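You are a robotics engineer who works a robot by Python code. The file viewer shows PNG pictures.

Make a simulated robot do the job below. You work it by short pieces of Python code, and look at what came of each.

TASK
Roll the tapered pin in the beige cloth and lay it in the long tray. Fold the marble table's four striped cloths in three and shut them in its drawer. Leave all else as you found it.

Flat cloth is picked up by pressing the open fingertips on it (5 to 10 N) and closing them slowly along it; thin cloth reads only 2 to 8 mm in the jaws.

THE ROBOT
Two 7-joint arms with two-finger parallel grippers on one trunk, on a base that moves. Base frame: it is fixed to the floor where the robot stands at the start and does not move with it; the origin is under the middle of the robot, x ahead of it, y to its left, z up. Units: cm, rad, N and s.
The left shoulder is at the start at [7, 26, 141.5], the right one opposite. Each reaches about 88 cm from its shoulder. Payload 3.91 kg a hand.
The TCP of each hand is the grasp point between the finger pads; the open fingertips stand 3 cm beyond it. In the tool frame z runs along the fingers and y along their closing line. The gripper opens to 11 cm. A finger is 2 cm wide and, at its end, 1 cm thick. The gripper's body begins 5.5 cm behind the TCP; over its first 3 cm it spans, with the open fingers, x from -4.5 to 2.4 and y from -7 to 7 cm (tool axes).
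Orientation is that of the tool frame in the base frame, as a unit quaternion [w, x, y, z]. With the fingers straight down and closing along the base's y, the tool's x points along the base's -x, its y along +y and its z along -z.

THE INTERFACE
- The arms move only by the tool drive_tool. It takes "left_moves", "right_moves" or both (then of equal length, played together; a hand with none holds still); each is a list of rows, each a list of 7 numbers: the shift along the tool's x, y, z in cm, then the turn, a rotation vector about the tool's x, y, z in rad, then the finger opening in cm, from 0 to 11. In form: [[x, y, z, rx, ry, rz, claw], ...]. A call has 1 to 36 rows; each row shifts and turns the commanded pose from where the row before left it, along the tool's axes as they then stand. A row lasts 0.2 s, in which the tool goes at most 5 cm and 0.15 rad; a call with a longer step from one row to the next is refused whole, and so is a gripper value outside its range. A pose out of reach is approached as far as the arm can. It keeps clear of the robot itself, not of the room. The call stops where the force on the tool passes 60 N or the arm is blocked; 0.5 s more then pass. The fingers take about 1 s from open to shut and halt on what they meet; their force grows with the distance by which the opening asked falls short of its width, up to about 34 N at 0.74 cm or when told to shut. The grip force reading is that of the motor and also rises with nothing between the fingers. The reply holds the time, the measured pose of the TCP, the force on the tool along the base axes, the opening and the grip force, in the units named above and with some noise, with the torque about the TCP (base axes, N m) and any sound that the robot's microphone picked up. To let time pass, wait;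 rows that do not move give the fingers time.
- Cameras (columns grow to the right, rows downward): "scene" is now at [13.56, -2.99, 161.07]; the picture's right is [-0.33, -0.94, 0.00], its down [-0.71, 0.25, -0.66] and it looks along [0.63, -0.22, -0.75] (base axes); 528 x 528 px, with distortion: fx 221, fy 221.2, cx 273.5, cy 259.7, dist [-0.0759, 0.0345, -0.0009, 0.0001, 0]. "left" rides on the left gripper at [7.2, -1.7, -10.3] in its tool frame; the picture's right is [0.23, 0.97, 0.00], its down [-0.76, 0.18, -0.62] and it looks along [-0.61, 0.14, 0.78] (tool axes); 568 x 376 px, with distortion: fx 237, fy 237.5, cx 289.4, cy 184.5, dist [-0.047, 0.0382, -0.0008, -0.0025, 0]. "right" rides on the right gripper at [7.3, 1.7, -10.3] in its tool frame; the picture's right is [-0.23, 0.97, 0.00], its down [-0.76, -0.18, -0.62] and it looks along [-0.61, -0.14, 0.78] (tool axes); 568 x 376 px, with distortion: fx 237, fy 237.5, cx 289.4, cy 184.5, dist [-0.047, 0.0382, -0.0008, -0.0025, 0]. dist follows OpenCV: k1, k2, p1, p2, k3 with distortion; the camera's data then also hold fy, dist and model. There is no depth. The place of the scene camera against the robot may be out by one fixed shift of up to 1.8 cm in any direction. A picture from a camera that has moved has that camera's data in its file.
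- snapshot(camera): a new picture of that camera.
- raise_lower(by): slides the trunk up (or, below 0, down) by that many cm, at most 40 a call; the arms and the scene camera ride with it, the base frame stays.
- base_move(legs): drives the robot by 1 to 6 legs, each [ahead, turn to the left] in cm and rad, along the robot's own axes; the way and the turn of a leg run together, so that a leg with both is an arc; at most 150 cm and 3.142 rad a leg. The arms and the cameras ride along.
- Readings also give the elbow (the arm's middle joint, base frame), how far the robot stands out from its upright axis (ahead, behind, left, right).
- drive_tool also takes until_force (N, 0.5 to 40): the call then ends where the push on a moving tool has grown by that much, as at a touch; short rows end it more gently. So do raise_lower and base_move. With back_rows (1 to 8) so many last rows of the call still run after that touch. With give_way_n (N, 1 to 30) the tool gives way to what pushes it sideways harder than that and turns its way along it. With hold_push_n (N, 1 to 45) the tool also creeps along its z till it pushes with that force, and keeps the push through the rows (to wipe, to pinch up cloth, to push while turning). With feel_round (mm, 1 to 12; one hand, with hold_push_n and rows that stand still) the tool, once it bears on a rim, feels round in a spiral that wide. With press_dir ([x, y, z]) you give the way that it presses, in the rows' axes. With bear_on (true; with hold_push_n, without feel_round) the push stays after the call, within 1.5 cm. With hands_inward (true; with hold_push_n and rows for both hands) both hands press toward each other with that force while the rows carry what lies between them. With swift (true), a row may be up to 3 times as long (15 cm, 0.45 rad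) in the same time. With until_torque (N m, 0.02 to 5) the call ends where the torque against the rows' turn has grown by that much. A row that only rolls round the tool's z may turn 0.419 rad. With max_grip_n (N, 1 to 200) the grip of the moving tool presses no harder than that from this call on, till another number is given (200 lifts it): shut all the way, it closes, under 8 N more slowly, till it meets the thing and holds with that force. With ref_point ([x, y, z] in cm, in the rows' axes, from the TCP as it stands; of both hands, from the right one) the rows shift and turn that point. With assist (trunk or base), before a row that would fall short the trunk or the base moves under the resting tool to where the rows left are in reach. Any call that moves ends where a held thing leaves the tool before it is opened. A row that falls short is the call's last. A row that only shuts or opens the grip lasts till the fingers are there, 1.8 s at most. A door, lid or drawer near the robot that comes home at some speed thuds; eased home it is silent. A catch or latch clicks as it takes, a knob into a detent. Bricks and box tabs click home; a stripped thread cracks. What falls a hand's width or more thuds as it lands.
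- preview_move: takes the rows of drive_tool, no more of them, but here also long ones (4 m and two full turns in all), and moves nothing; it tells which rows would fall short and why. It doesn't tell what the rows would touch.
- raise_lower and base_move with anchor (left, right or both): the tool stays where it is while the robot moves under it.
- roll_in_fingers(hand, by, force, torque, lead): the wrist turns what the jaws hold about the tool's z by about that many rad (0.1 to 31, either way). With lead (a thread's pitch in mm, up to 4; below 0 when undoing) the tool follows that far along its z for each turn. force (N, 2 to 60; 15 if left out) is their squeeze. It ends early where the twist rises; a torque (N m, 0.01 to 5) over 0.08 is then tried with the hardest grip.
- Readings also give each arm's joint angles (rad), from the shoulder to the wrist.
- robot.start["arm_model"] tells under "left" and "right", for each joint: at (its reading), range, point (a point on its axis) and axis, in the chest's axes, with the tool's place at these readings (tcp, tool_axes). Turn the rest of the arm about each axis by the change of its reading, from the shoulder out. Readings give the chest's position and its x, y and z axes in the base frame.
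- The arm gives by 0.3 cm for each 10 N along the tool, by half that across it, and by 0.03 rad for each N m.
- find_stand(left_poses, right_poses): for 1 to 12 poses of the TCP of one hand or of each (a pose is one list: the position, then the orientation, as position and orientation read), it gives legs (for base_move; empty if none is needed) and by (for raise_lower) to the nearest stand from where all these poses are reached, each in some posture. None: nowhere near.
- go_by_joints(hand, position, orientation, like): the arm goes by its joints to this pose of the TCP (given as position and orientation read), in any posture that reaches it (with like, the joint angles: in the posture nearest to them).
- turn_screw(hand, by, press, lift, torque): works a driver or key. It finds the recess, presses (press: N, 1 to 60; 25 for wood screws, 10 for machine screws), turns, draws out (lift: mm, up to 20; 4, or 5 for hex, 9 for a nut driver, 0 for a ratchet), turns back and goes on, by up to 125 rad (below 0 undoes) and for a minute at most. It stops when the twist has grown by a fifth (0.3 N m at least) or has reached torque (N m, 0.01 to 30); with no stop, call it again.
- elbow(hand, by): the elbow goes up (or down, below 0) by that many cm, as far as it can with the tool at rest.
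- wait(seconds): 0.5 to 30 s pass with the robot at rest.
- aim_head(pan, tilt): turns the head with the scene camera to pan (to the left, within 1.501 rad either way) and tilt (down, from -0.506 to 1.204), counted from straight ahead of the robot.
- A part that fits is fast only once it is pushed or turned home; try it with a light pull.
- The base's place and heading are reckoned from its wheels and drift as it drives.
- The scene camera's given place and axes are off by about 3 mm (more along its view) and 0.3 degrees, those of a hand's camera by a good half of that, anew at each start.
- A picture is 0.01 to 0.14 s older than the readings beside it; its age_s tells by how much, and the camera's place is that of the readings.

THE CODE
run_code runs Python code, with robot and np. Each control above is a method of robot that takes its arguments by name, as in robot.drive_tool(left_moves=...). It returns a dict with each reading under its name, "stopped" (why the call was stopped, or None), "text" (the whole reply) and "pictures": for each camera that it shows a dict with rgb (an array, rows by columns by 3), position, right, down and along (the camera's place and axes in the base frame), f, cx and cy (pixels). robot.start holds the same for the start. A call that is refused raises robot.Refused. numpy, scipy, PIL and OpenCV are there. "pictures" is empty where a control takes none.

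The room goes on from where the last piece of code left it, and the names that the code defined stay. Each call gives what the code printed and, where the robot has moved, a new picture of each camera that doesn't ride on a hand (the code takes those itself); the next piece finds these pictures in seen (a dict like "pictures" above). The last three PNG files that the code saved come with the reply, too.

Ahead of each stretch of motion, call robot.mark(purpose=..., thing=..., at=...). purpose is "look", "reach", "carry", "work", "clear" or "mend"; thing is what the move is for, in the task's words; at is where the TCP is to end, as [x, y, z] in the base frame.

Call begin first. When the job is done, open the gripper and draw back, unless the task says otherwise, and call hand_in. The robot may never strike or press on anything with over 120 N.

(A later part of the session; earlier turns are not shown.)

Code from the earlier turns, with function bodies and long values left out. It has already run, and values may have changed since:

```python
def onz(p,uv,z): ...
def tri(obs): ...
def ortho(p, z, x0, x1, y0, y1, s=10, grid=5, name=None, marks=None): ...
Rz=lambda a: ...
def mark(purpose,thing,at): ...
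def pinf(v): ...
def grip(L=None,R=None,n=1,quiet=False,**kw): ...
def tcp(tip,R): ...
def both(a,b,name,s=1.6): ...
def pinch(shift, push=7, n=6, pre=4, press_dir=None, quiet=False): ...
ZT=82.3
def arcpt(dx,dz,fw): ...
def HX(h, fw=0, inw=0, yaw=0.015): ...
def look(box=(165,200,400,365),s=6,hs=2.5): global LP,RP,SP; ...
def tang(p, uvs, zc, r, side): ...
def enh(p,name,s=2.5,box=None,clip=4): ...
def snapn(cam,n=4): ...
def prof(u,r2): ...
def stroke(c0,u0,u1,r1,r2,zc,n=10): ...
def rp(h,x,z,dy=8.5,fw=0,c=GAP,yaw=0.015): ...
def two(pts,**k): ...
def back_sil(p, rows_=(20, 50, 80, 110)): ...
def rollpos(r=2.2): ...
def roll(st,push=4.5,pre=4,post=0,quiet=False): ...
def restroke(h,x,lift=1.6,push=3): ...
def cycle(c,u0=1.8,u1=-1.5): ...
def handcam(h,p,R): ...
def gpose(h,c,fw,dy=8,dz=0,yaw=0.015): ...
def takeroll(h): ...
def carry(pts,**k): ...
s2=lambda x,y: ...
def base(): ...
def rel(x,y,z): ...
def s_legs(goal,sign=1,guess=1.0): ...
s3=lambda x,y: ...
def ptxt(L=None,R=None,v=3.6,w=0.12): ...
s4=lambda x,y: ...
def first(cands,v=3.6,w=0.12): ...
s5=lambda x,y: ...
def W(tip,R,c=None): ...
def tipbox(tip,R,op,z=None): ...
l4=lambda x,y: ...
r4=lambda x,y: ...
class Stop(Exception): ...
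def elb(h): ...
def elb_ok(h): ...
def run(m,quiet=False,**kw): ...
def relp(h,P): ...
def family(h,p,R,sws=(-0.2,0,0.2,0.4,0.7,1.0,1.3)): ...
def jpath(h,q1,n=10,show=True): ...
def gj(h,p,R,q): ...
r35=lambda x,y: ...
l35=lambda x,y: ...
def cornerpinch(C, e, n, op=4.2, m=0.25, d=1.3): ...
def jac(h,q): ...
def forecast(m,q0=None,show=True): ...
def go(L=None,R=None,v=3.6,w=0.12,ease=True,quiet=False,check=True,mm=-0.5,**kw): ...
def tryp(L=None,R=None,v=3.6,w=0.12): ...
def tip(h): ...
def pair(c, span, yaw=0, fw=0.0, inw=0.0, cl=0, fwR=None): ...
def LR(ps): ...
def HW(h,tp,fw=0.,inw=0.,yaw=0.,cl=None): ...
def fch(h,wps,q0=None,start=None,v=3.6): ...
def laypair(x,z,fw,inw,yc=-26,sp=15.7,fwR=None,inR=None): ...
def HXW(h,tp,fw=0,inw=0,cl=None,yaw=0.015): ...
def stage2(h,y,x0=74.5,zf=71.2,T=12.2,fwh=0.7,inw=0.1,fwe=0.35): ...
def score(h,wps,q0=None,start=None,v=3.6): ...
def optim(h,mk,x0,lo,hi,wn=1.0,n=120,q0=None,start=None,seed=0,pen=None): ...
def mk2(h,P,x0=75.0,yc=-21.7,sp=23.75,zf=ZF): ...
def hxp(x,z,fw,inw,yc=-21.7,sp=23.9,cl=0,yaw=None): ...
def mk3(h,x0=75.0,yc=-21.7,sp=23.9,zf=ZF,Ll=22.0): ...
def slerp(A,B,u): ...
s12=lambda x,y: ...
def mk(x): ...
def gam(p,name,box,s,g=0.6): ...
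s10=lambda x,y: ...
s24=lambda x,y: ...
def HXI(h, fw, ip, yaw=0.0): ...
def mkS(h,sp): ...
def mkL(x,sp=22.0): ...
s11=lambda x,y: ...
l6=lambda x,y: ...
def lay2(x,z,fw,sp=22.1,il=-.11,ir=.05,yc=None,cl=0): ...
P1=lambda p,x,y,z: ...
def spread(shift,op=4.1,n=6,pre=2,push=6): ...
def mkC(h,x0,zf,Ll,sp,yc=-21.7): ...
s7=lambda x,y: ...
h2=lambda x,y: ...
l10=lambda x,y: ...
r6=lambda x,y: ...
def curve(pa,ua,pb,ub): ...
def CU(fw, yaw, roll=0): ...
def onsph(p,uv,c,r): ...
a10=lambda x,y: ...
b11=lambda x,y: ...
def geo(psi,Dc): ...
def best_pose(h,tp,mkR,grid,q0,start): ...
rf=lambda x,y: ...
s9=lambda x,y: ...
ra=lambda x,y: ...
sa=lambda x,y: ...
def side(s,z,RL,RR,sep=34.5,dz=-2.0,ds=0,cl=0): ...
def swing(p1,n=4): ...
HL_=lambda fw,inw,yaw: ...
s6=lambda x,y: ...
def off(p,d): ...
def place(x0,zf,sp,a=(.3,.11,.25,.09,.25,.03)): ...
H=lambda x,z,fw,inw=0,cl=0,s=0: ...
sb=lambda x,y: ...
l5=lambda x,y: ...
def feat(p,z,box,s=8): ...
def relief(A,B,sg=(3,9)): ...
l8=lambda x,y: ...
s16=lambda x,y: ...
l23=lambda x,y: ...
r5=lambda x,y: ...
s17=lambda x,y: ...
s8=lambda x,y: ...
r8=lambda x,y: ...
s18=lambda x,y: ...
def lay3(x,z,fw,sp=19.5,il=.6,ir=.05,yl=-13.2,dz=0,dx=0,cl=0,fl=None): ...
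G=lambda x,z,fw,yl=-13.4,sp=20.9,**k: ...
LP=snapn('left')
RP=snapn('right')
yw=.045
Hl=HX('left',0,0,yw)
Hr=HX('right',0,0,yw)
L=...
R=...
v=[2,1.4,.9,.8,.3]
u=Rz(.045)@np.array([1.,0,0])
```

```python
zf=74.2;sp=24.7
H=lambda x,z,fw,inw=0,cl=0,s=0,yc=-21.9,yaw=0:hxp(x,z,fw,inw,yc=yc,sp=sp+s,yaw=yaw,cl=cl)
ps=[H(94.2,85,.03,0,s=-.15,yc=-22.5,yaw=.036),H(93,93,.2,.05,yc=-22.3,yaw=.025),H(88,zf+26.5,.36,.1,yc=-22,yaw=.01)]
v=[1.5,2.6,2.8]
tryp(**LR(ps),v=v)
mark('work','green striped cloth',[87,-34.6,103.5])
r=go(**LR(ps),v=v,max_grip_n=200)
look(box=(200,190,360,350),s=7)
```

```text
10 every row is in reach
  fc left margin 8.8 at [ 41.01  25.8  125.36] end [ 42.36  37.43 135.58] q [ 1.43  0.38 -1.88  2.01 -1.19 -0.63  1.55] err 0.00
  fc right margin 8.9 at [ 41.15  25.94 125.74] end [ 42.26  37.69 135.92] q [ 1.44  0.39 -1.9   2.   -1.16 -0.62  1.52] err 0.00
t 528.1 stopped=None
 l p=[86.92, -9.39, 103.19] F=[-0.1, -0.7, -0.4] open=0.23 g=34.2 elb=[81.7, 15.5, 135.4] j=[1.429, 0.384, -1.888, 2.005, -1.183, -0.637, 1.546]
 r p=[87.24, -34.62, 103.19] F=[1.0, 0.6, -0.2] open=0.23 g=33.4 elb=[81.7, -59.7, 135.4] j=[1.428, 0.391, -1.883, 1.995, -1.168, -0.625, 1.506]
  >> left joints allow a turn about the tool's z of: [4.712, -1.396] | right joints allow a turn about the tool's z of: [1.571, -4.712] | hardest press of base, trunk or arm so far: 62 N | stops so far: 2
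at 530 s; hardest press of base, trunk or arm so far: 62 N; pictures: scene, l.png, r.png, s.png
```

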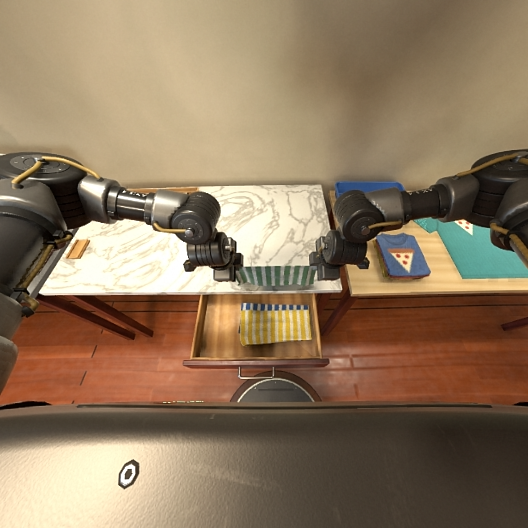

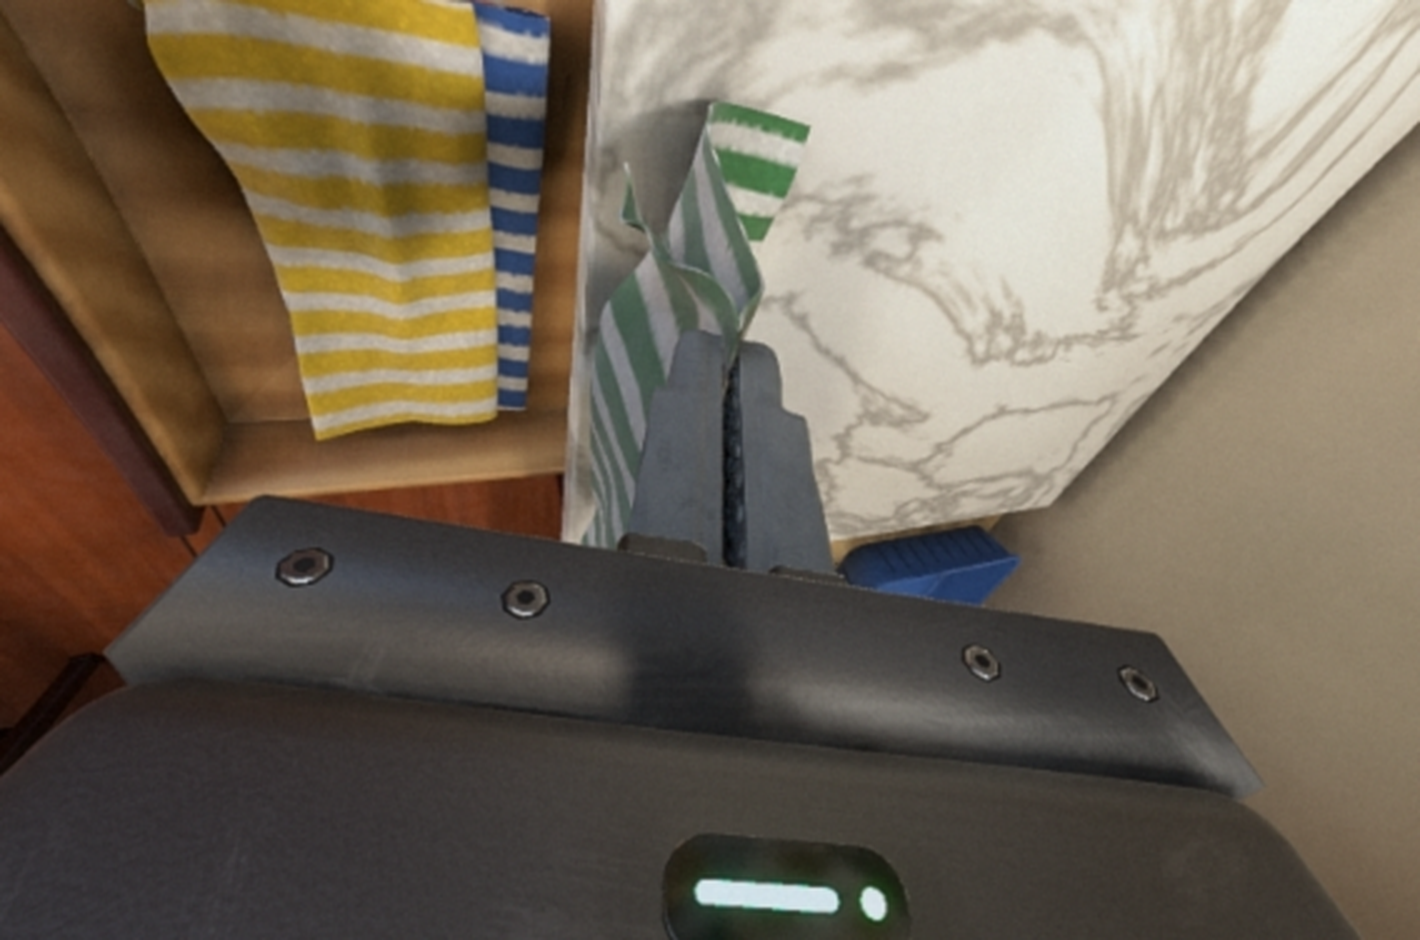

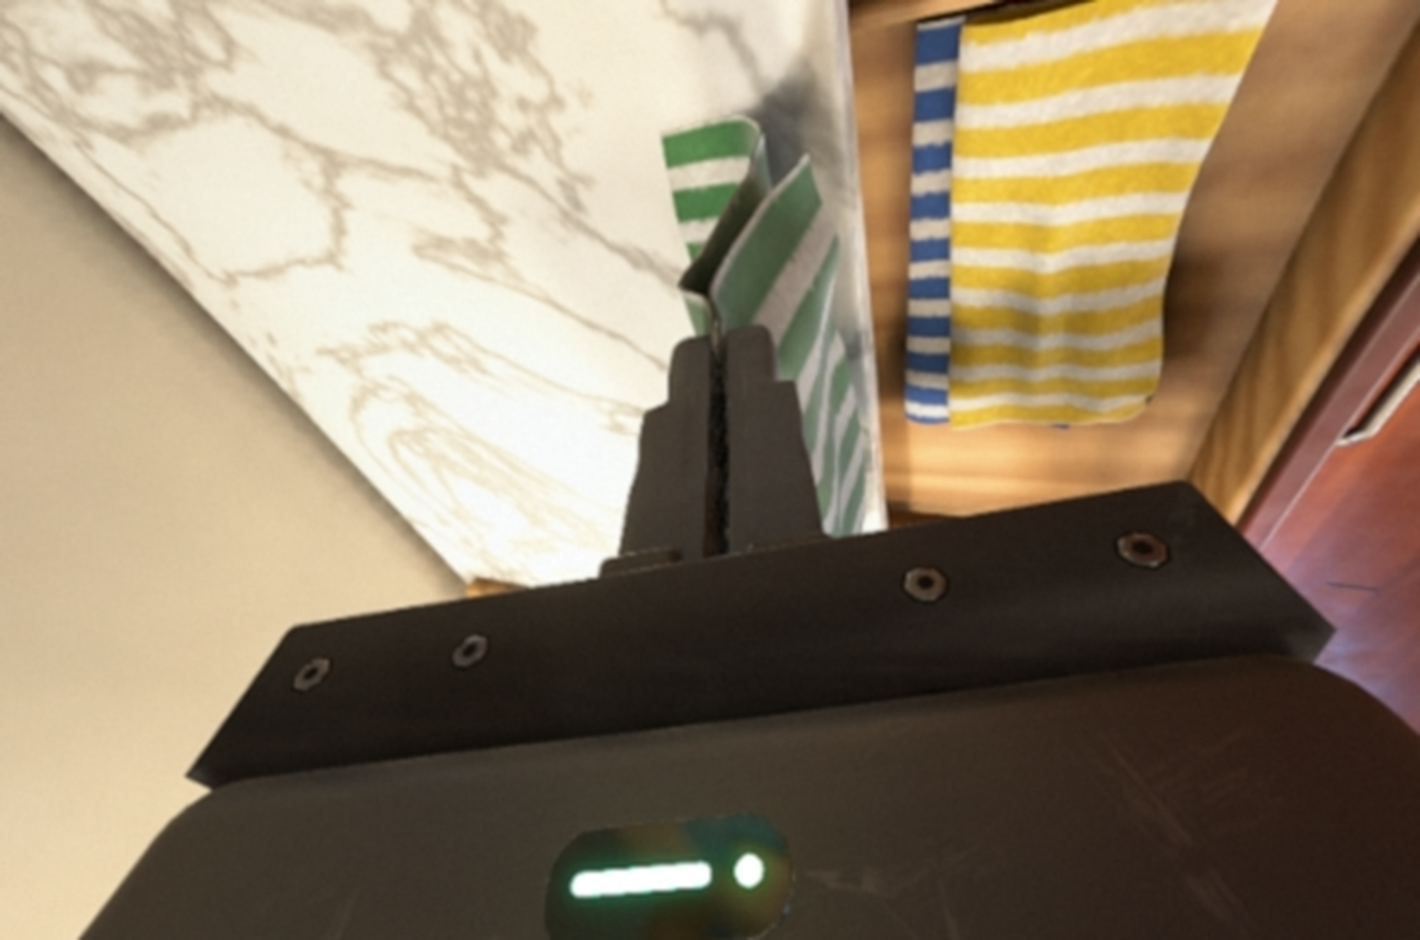

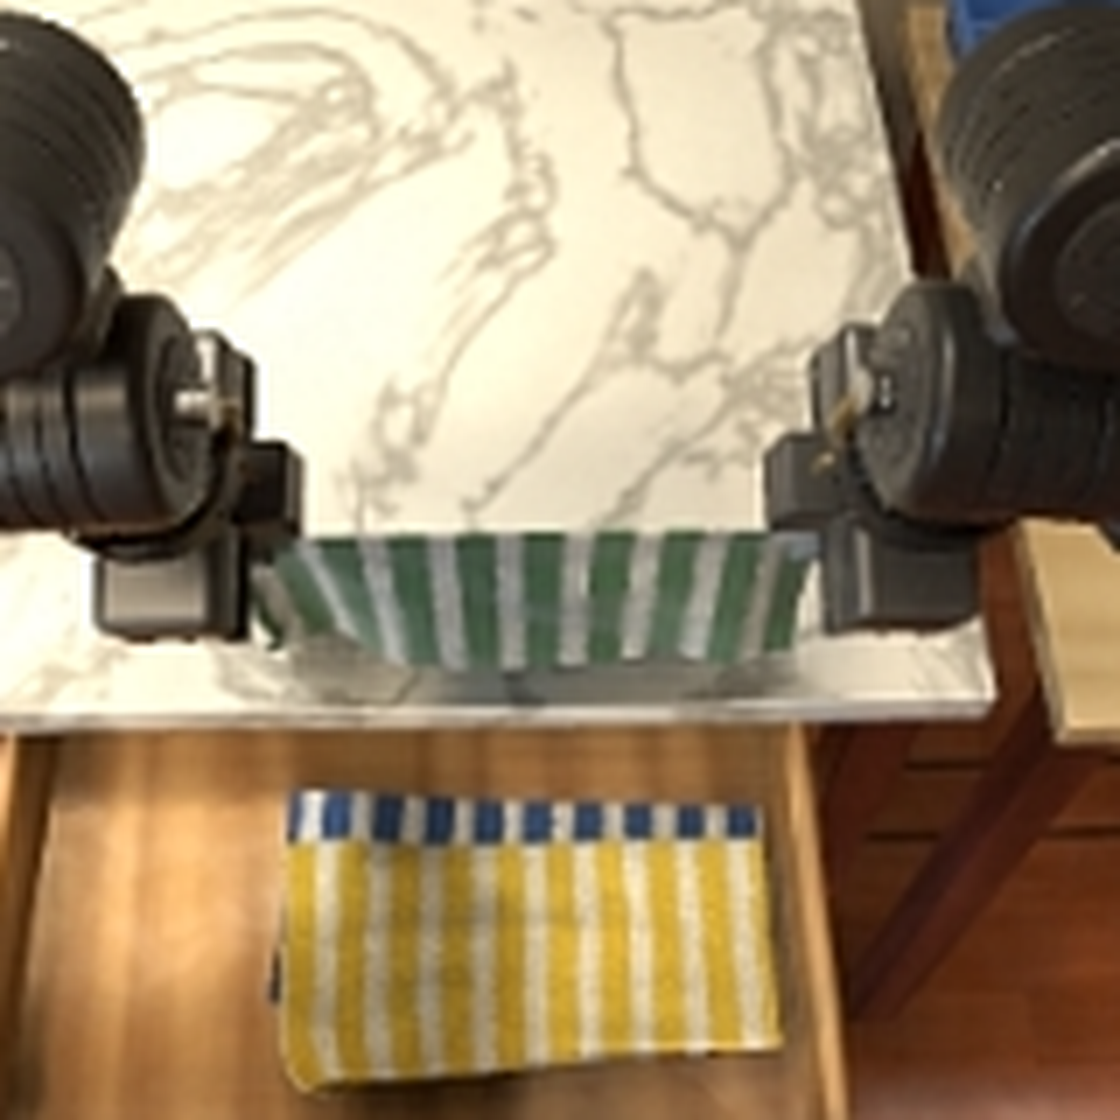

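```python
x0=75.0;zf=74.0
ps=[H(83,zf+29.5,.36,.12),H(77.5,zf+29.3,.3,.13),H(x0-1.2,zf+25.6,.22,.12)]
v=[2.2,1.8,1.5]
tryp(**LR(ps),v=v)
mark('carry','green striped cloth',[73,-34.6,102.5])
r=go(**LR(ps),v=v)
look(box=(200,230,360,390),s=7)
```

```text
11 every row is in reach
  fc left margin 16.3 at [ 43.67  33.3  135.84] end [ 43.25  33.52 133.76] q [ 1.4   0.27 -2.    2.37 -1.36 -0.7   2.07] err 0.01
  fc right margin 15.9 at [ 43.7   32.91 135.79] end [ 43.27  33.12 133.72] q [ 1.4   0.26 -1.99  2.37 -1.36 -0.7   2.08] err 0.01
t 532.7 stopped=None
 l p=[73.1, -9.22, 102.47] F=[0.2, -0.8, -0.4] open=0.23 g=34.3 elb=[83.11, 10.3, 136.0] j=[1.468, 0.236, -2.096, 2.367, -1.239, -0.707, 2.068]
 r p=[73.1, -34.58, 102.56] F=[0.9, 1.1, -0.2] open=0.23 g=34.1 elb=[83.4, -53.5, 136.5] j=[1.482, 0.216, -2.112, 2.367, -1.232, -0.702, 2.093]
  >> left joints allow a turn about the tool's z of: [5.061, -0.873] | right joints allow a turn about the tool's z of: [0.873, -5.061] | hardest press of base, trunk or arm so far: 62 N | stops so far: 2
at 534 s; hardest press of base, trunk or arm so far: 62 N; pictures: scene, l.png, r.png, s.png
```

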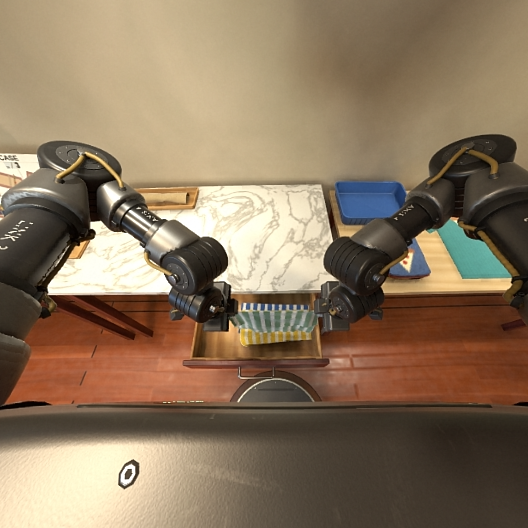

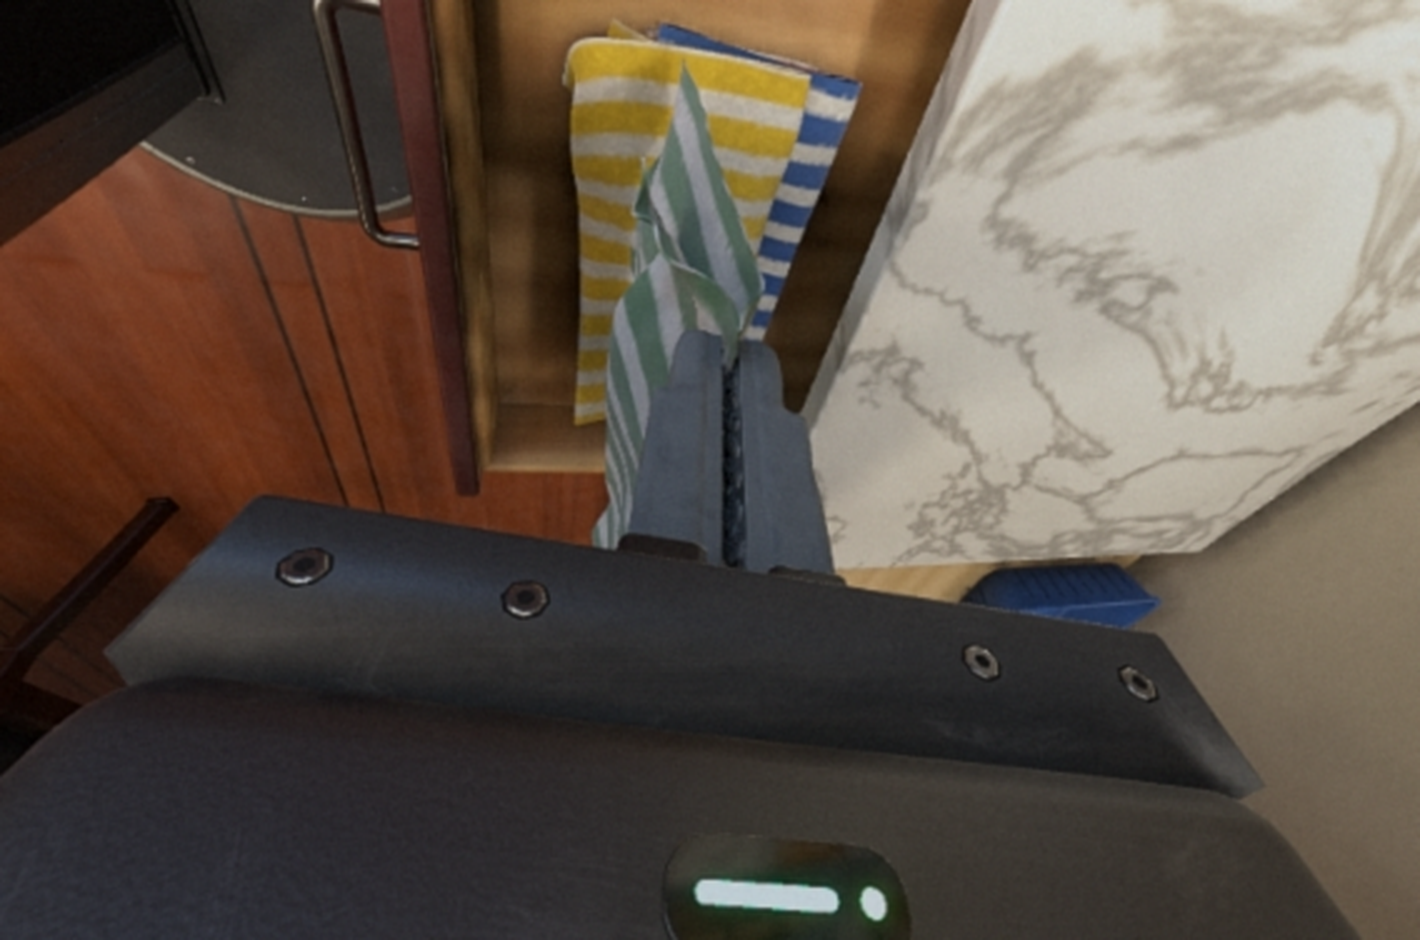

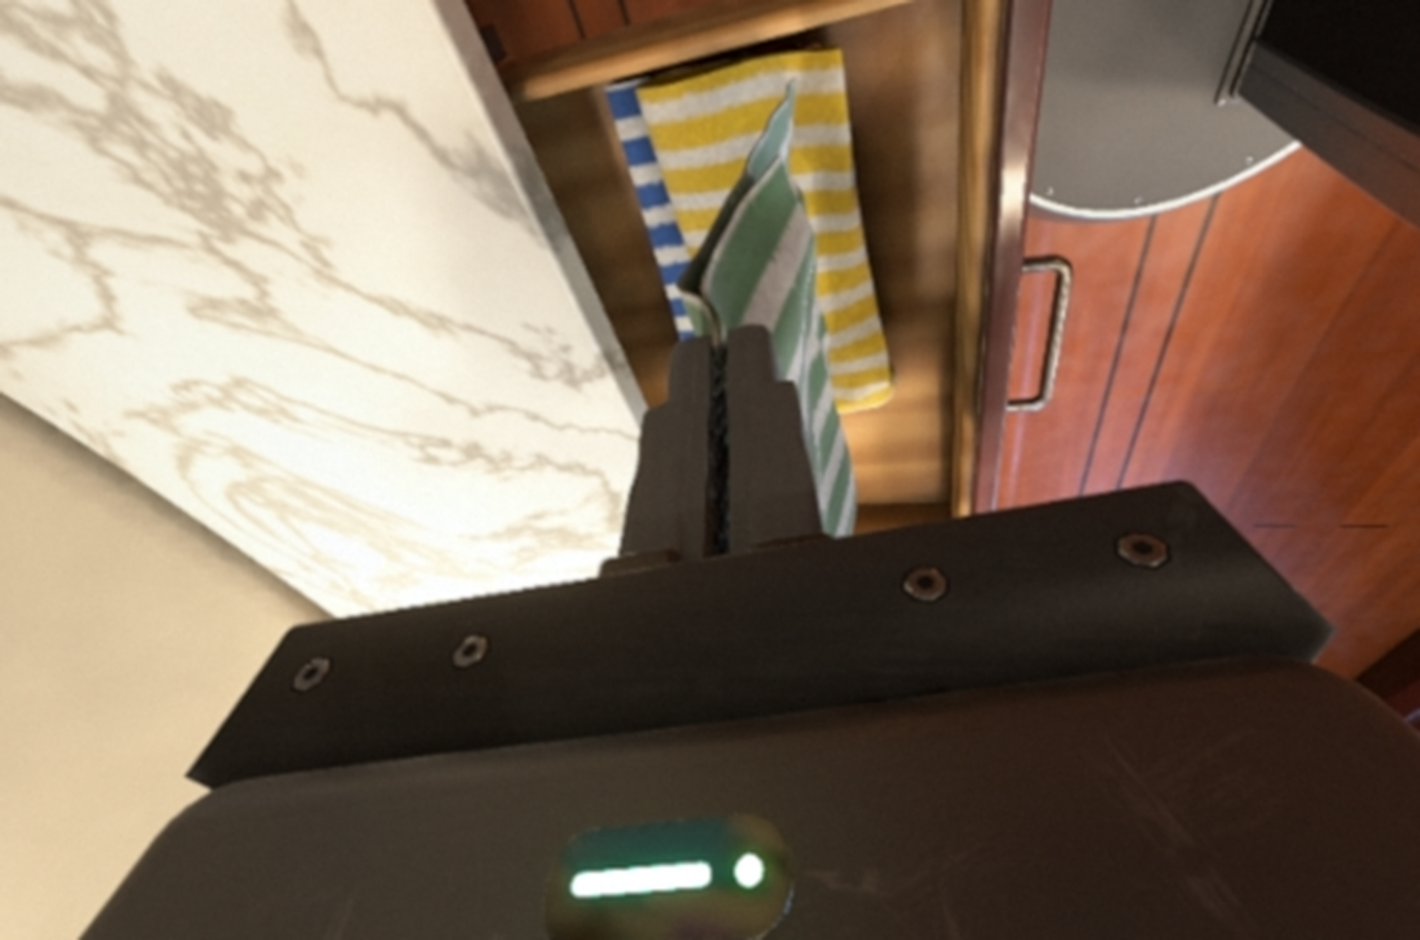

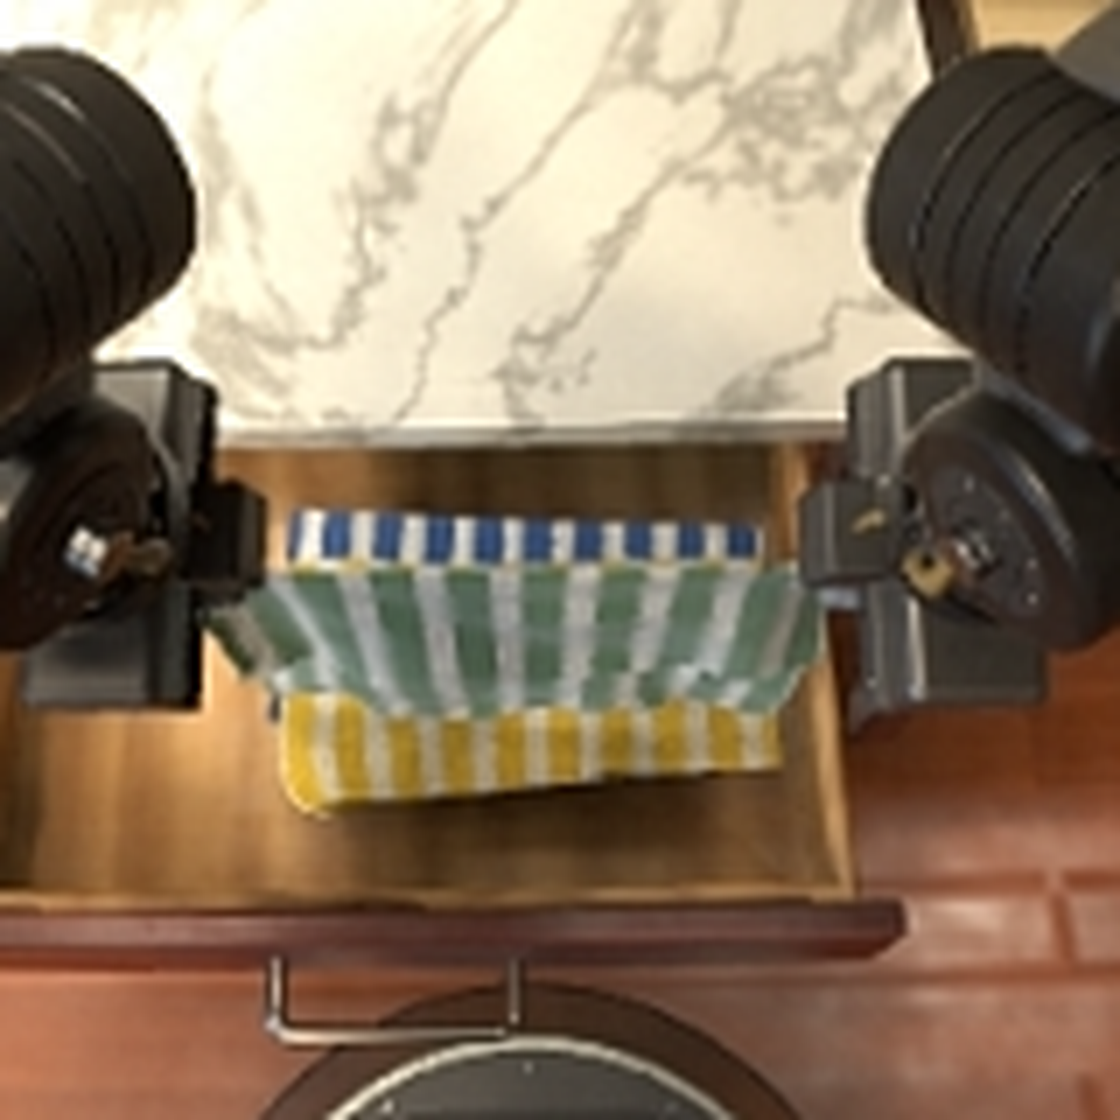

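```python
for z in (75,76): print(z,onz(LP,(684/2.5,60/2.5),z),onz(RP,(792/2.5,80/2.5),z))
LP=snapn('left');RP=snapn('right');SP=snapn('scene')
gam(LP,'l.png',(210,0,360,150),7,.7);gam(RP,'r.png',(230,0,380,150),7,.7);gam(SP,'s.png',(220,295,330,355),12,.7)
```

```text
75 [[76.26 -8.43 75.  ]] [[ 74.68 -34.17  75.  ]]
76 [[76.07 -8.22 76.  ]] [[ 74.54 -34.41  76.  ]]
at 534 s; hardest press of base, trunk or arm so far: 62 N; pictures: l.png, r.png, s.png
```

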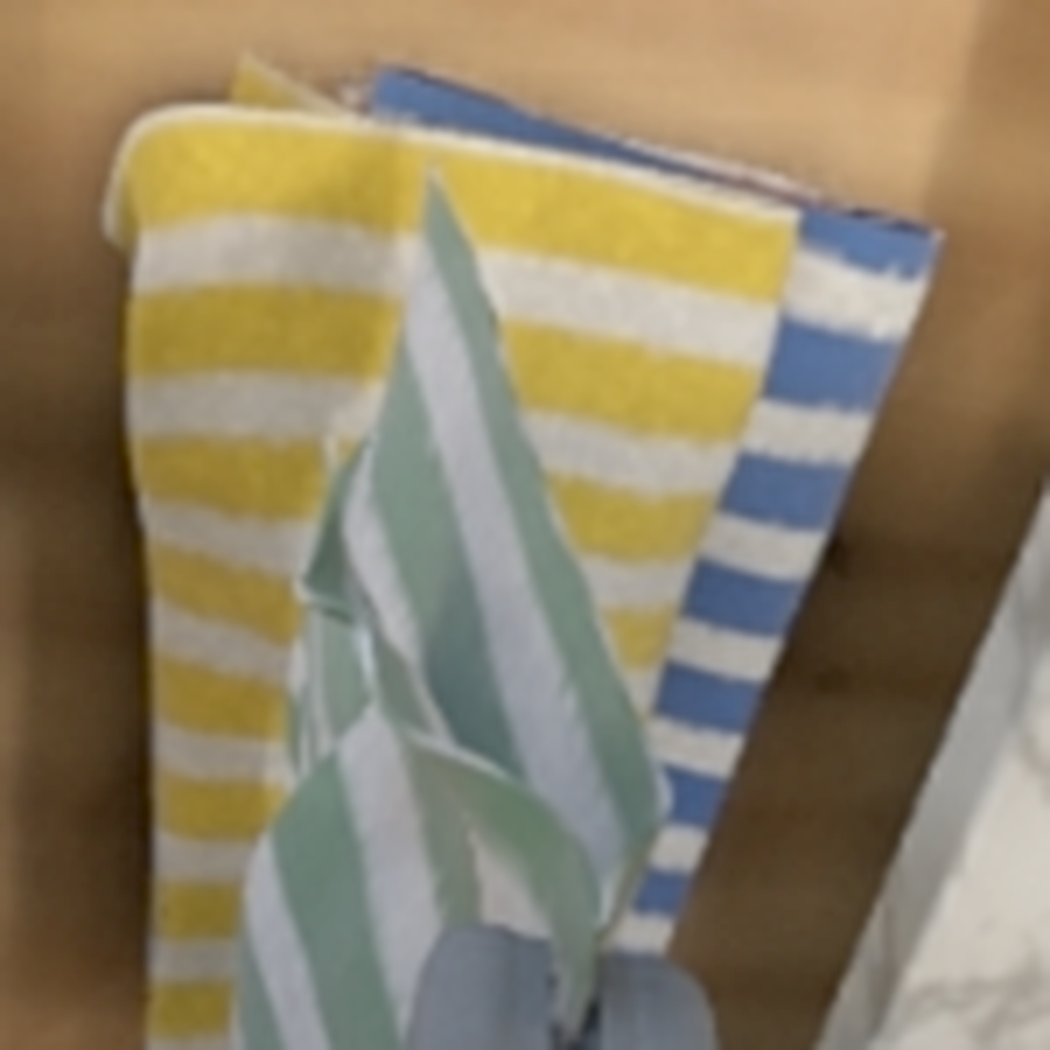

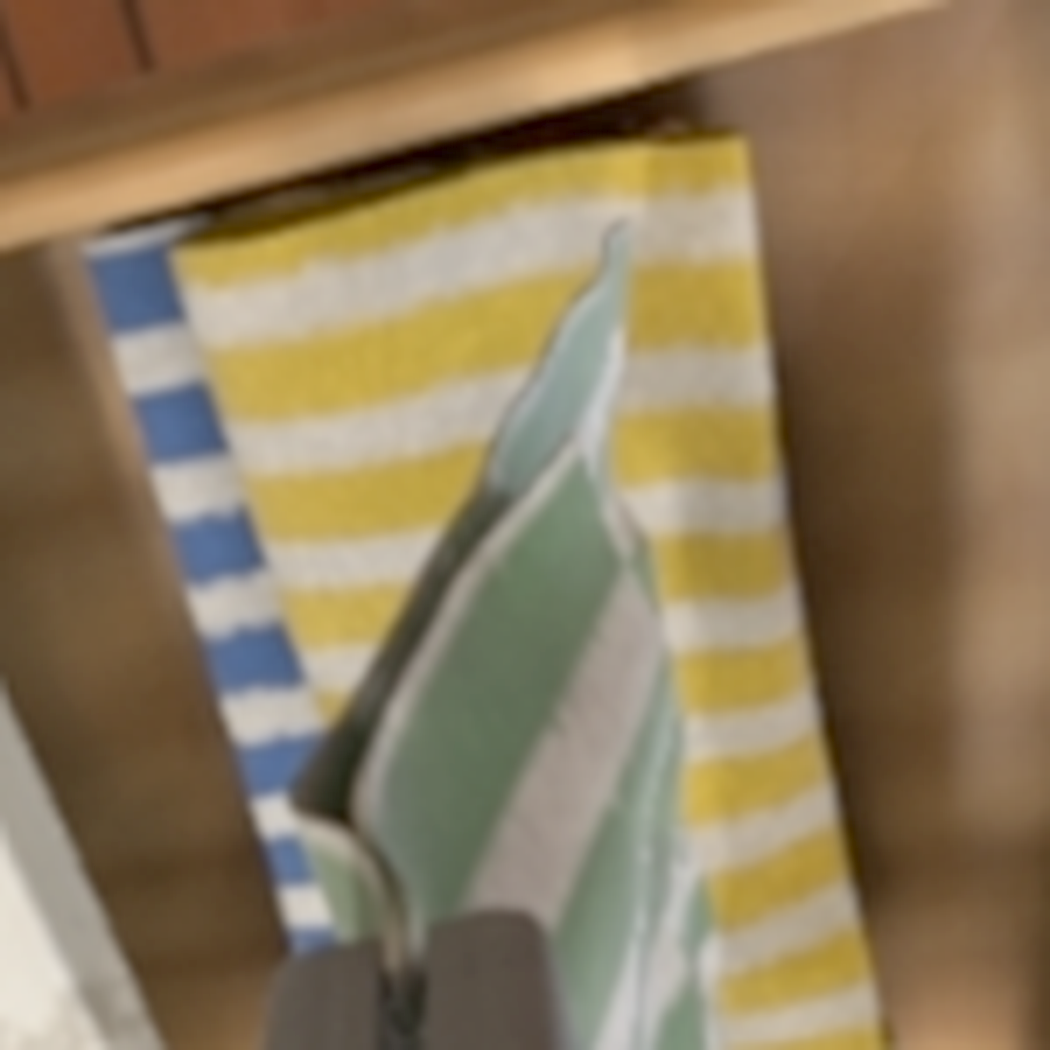

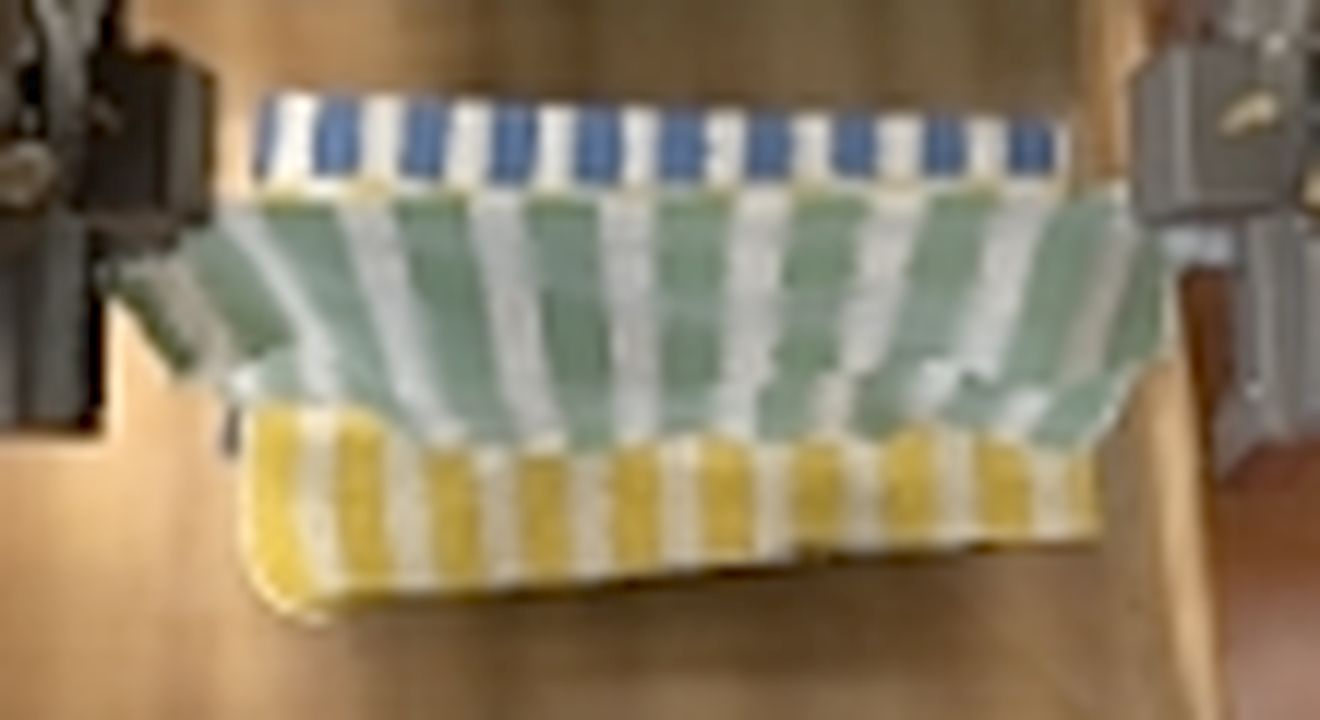

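```python
S=lambda a,b:(220+a/12,295+b/12)
print(tri([(LP,(210+433/7,165/7)),(SP,S(240,408))]))
print(tri([(RP,(230+622/7,218/7)),(SP,S(1078,448))]))
print('yellow near right',tri([(RP,(230+748/7,140/7)),(SP,S(1100,535))]))
print('yellow near right L/R',tri([(RP,(230+748/7,140/7)),(LP,(576/2.5,425/2.5))]))
print('yellow far left',tri([(LP,(210+800/7,208/7)),(SP,S(255,180))]))
for z in (75,76): print(onz(SP,S(590,452),z),onz(SP,S(920,425),z),onz(SP,S(340,405),z))
```

```text
(array([76.08, -8.54, 74.32]), [array([-0.5, -0.3]), array([ 0. , -0.2])])
(array([ 74.03, -34.79,  77.36]), [array([ 0.3, -0.2]), array([-0. , -0.1])])
yellow near right (array([ 71.71, -35.38,  76.37]), [array([ 1. , -0.7]), array([-0.2, -0.3])])
yellow near right L/R (array([ 72.07, -35.1 ,  75.31]), [array([-1.2,  0.3]), array([-0.8, -0. ])])
yellow far left (array([84.31, -8.17, 72.59]), [array([-0.2, -0.1]), array([-0. , -0.1])])
[[ 74.49 -19.78  75.  ]] [[ 75.34 -30.23  75.  ]] [[ 75.94 -11.81  75.  ]]
[[ 74.24 -19.8   76.  ]] [[ 75.08 -30.12  76.  ]] [[ 75.67 -11.93  76.  ]]
at 534 s; hardest press of base, trunk or arm so far: 62 N; pictures: none, as the robot has not moved
```

```python
zf=74.2
ps=[H(71.9,99.5,.2,.12),H(73.7,98.0,.22,.11),H(77.4,95.3,.25,.04),H(80.9,91.4,.28,0)]
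v=[.45,1.2,1.6,1.8]
tryp(**LR(ps),v=v)
mark('work','green striped cloth',[80,-34.3,94.3])
r=go(**LR(ps),v=v)
look(box=(200,230,360,390),s=7)
```

```text
14 every row is in reach
  fc left margin 13.8 at [ 44.06  30.83 135.73] end [ 42.81  31.93 130.84] q [ 1.33  0.23 -2.12  1.95 -1.12 -0.71  1.7 ] err 0.01
  fc right margin 13.1 at [ 44.16  30.08 136.18] end [ 42.93  31.37 131.14] q [ 1.34  0.21 -2.14  1.95 -1.11 -0.71  1.72] err 0.01
t 537.6 stopped=None
 l p=[80.14, -9.52, 94.27] F=[-0.2, -0.2, -0.5] open=0.23 g=33.8 elb=[81.99, 10.0, 130.9] j=[1.33, 0.229, -2.122, 1.946, -1.11, -0.707, 1.693]
 r p=[80.1, -34.2, 94.3] F=[0.4, -0.1, 0.1] open=0.23 g=34.4 elb=[82.3, -53.4, 131.2] j=[1.34, 0.213, -2.14, 1.948, -1.105, -0.705, 1.71]
  >> left joints allow a turn about the tool's z of: [4.887, -1.396] | right joints allow a turn about the tool's z of: [1.396, -4.887] | hardest press of base, trunk or arm so far: 62 N | stops so far: 2
at 539 s; hardest press of base, trunk or arm so far: 62 N; pictures: scene, l.png, r.png, s.png
```

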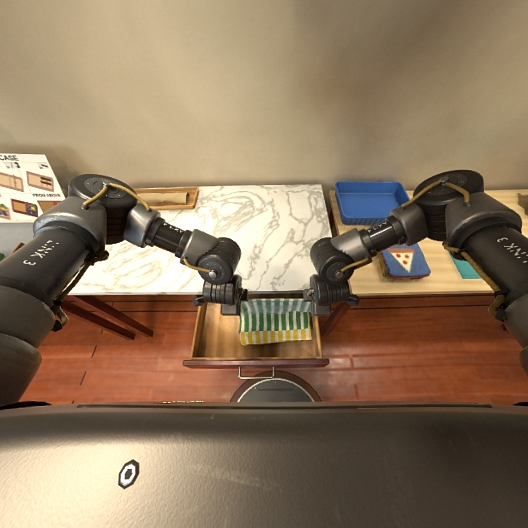

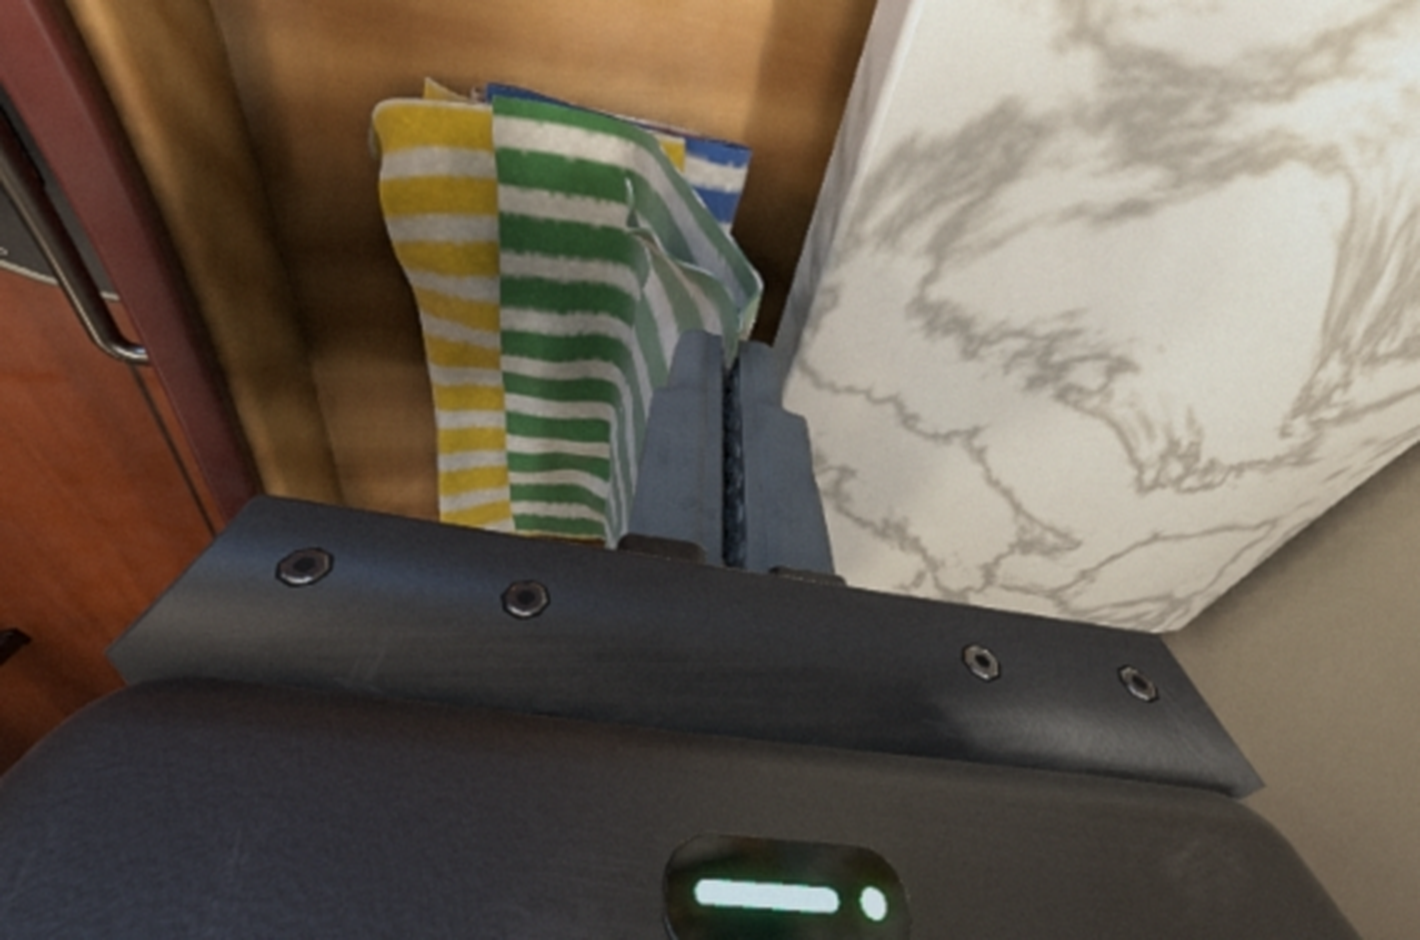

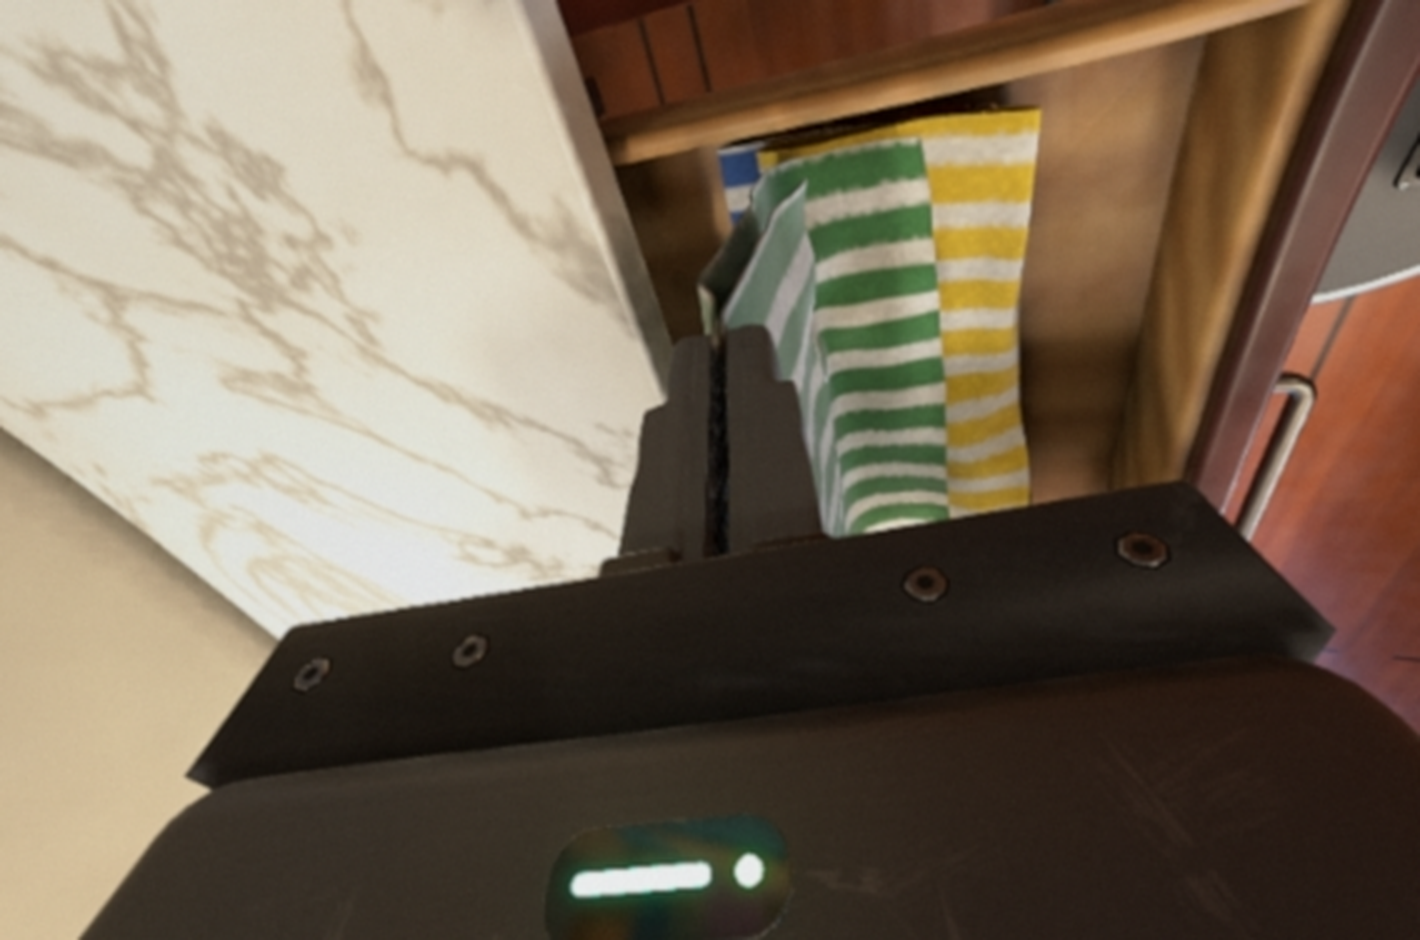

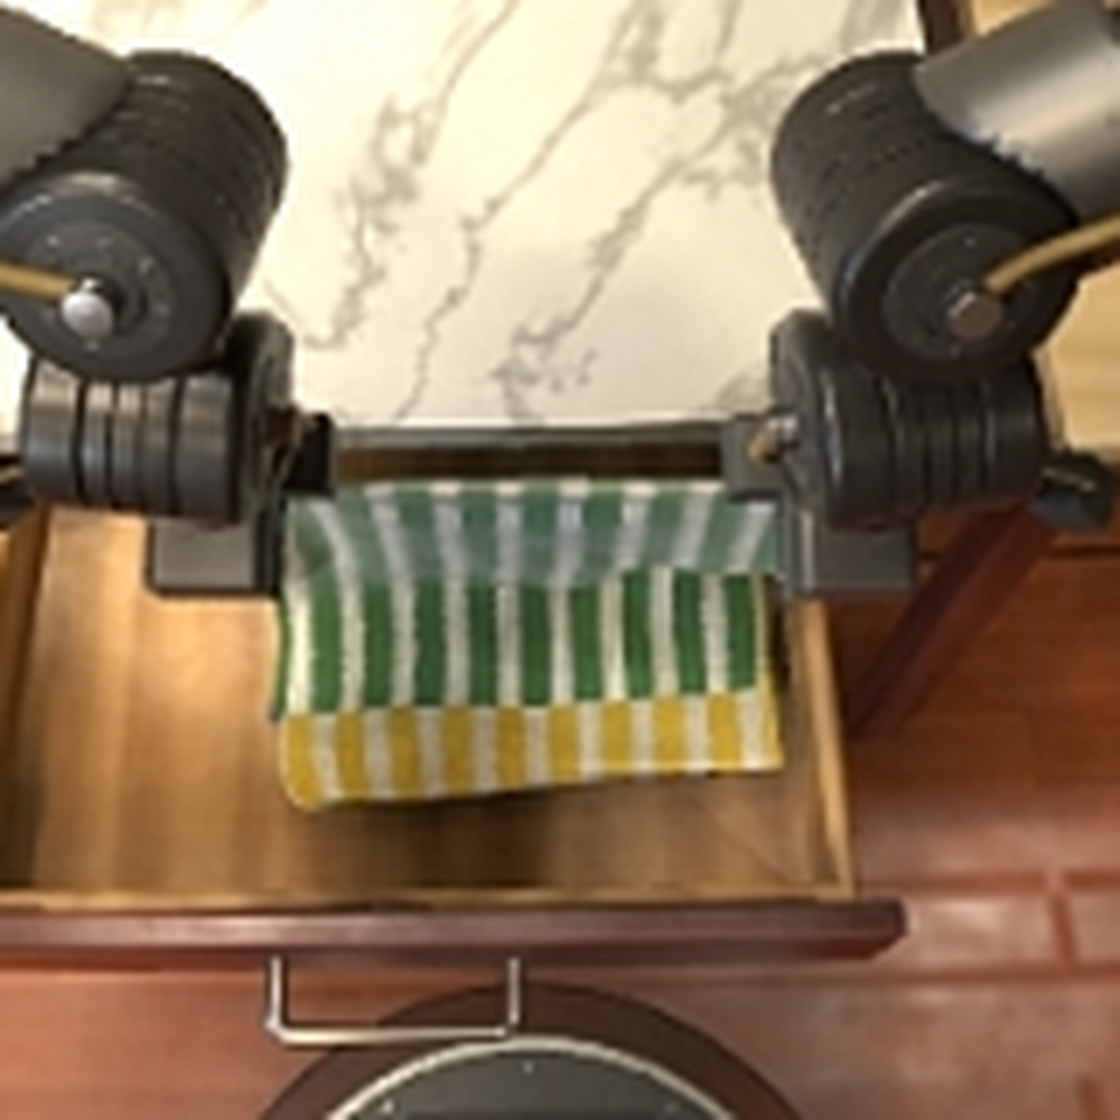

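```python
S7=lambda a,b:(200+a/7,230+b/7)
print('L corner',tri([(LP,(493/2.5,97/2.5)),(SP,S7(273,716))]))
print('R corner',tri([(RP,(920/2.5,138/2.5)),(SP,S7(760,693)),(LP,(514/2.5,532/2.5))]))
print('R corner LR',tri([(RP,(920/2.5,138/2.5)),(LP,(514/2.5,532/2.5))]))
for z in (74,75): print(onz(SP,S7(535,706),z))
LP=snapn('left');RP=snapn('right');SP=snapn('scene')
gam(LP,'l.png',(140,20,330,230),5,.7);gam(RP,'r.png',(260,20,450,230),5,.7)
```

```text
L corner (array([75.28, -8.01, 72.52]), [array([-0.6, -0.7]), array([ 0.1, -0.2])])
R corner (array([ 76.51, -34.75,  73.49]), [array([ 1.4, -2.8]), array([-0.8, -0.6]), array([-0.4,  0.4])])
R corner LR (array([ 76.62, -34.53,  73.62]), [array([ 0.4, -0.1]), array([0.2, 0. ])])
[[ 75.45 -22.54  74.  ]]
[[ 75.19 -22.52  75.  ]]
at 539 s; hardest press of base, trunk or arm so far: 62 N; pictures: l.png, r.png
```

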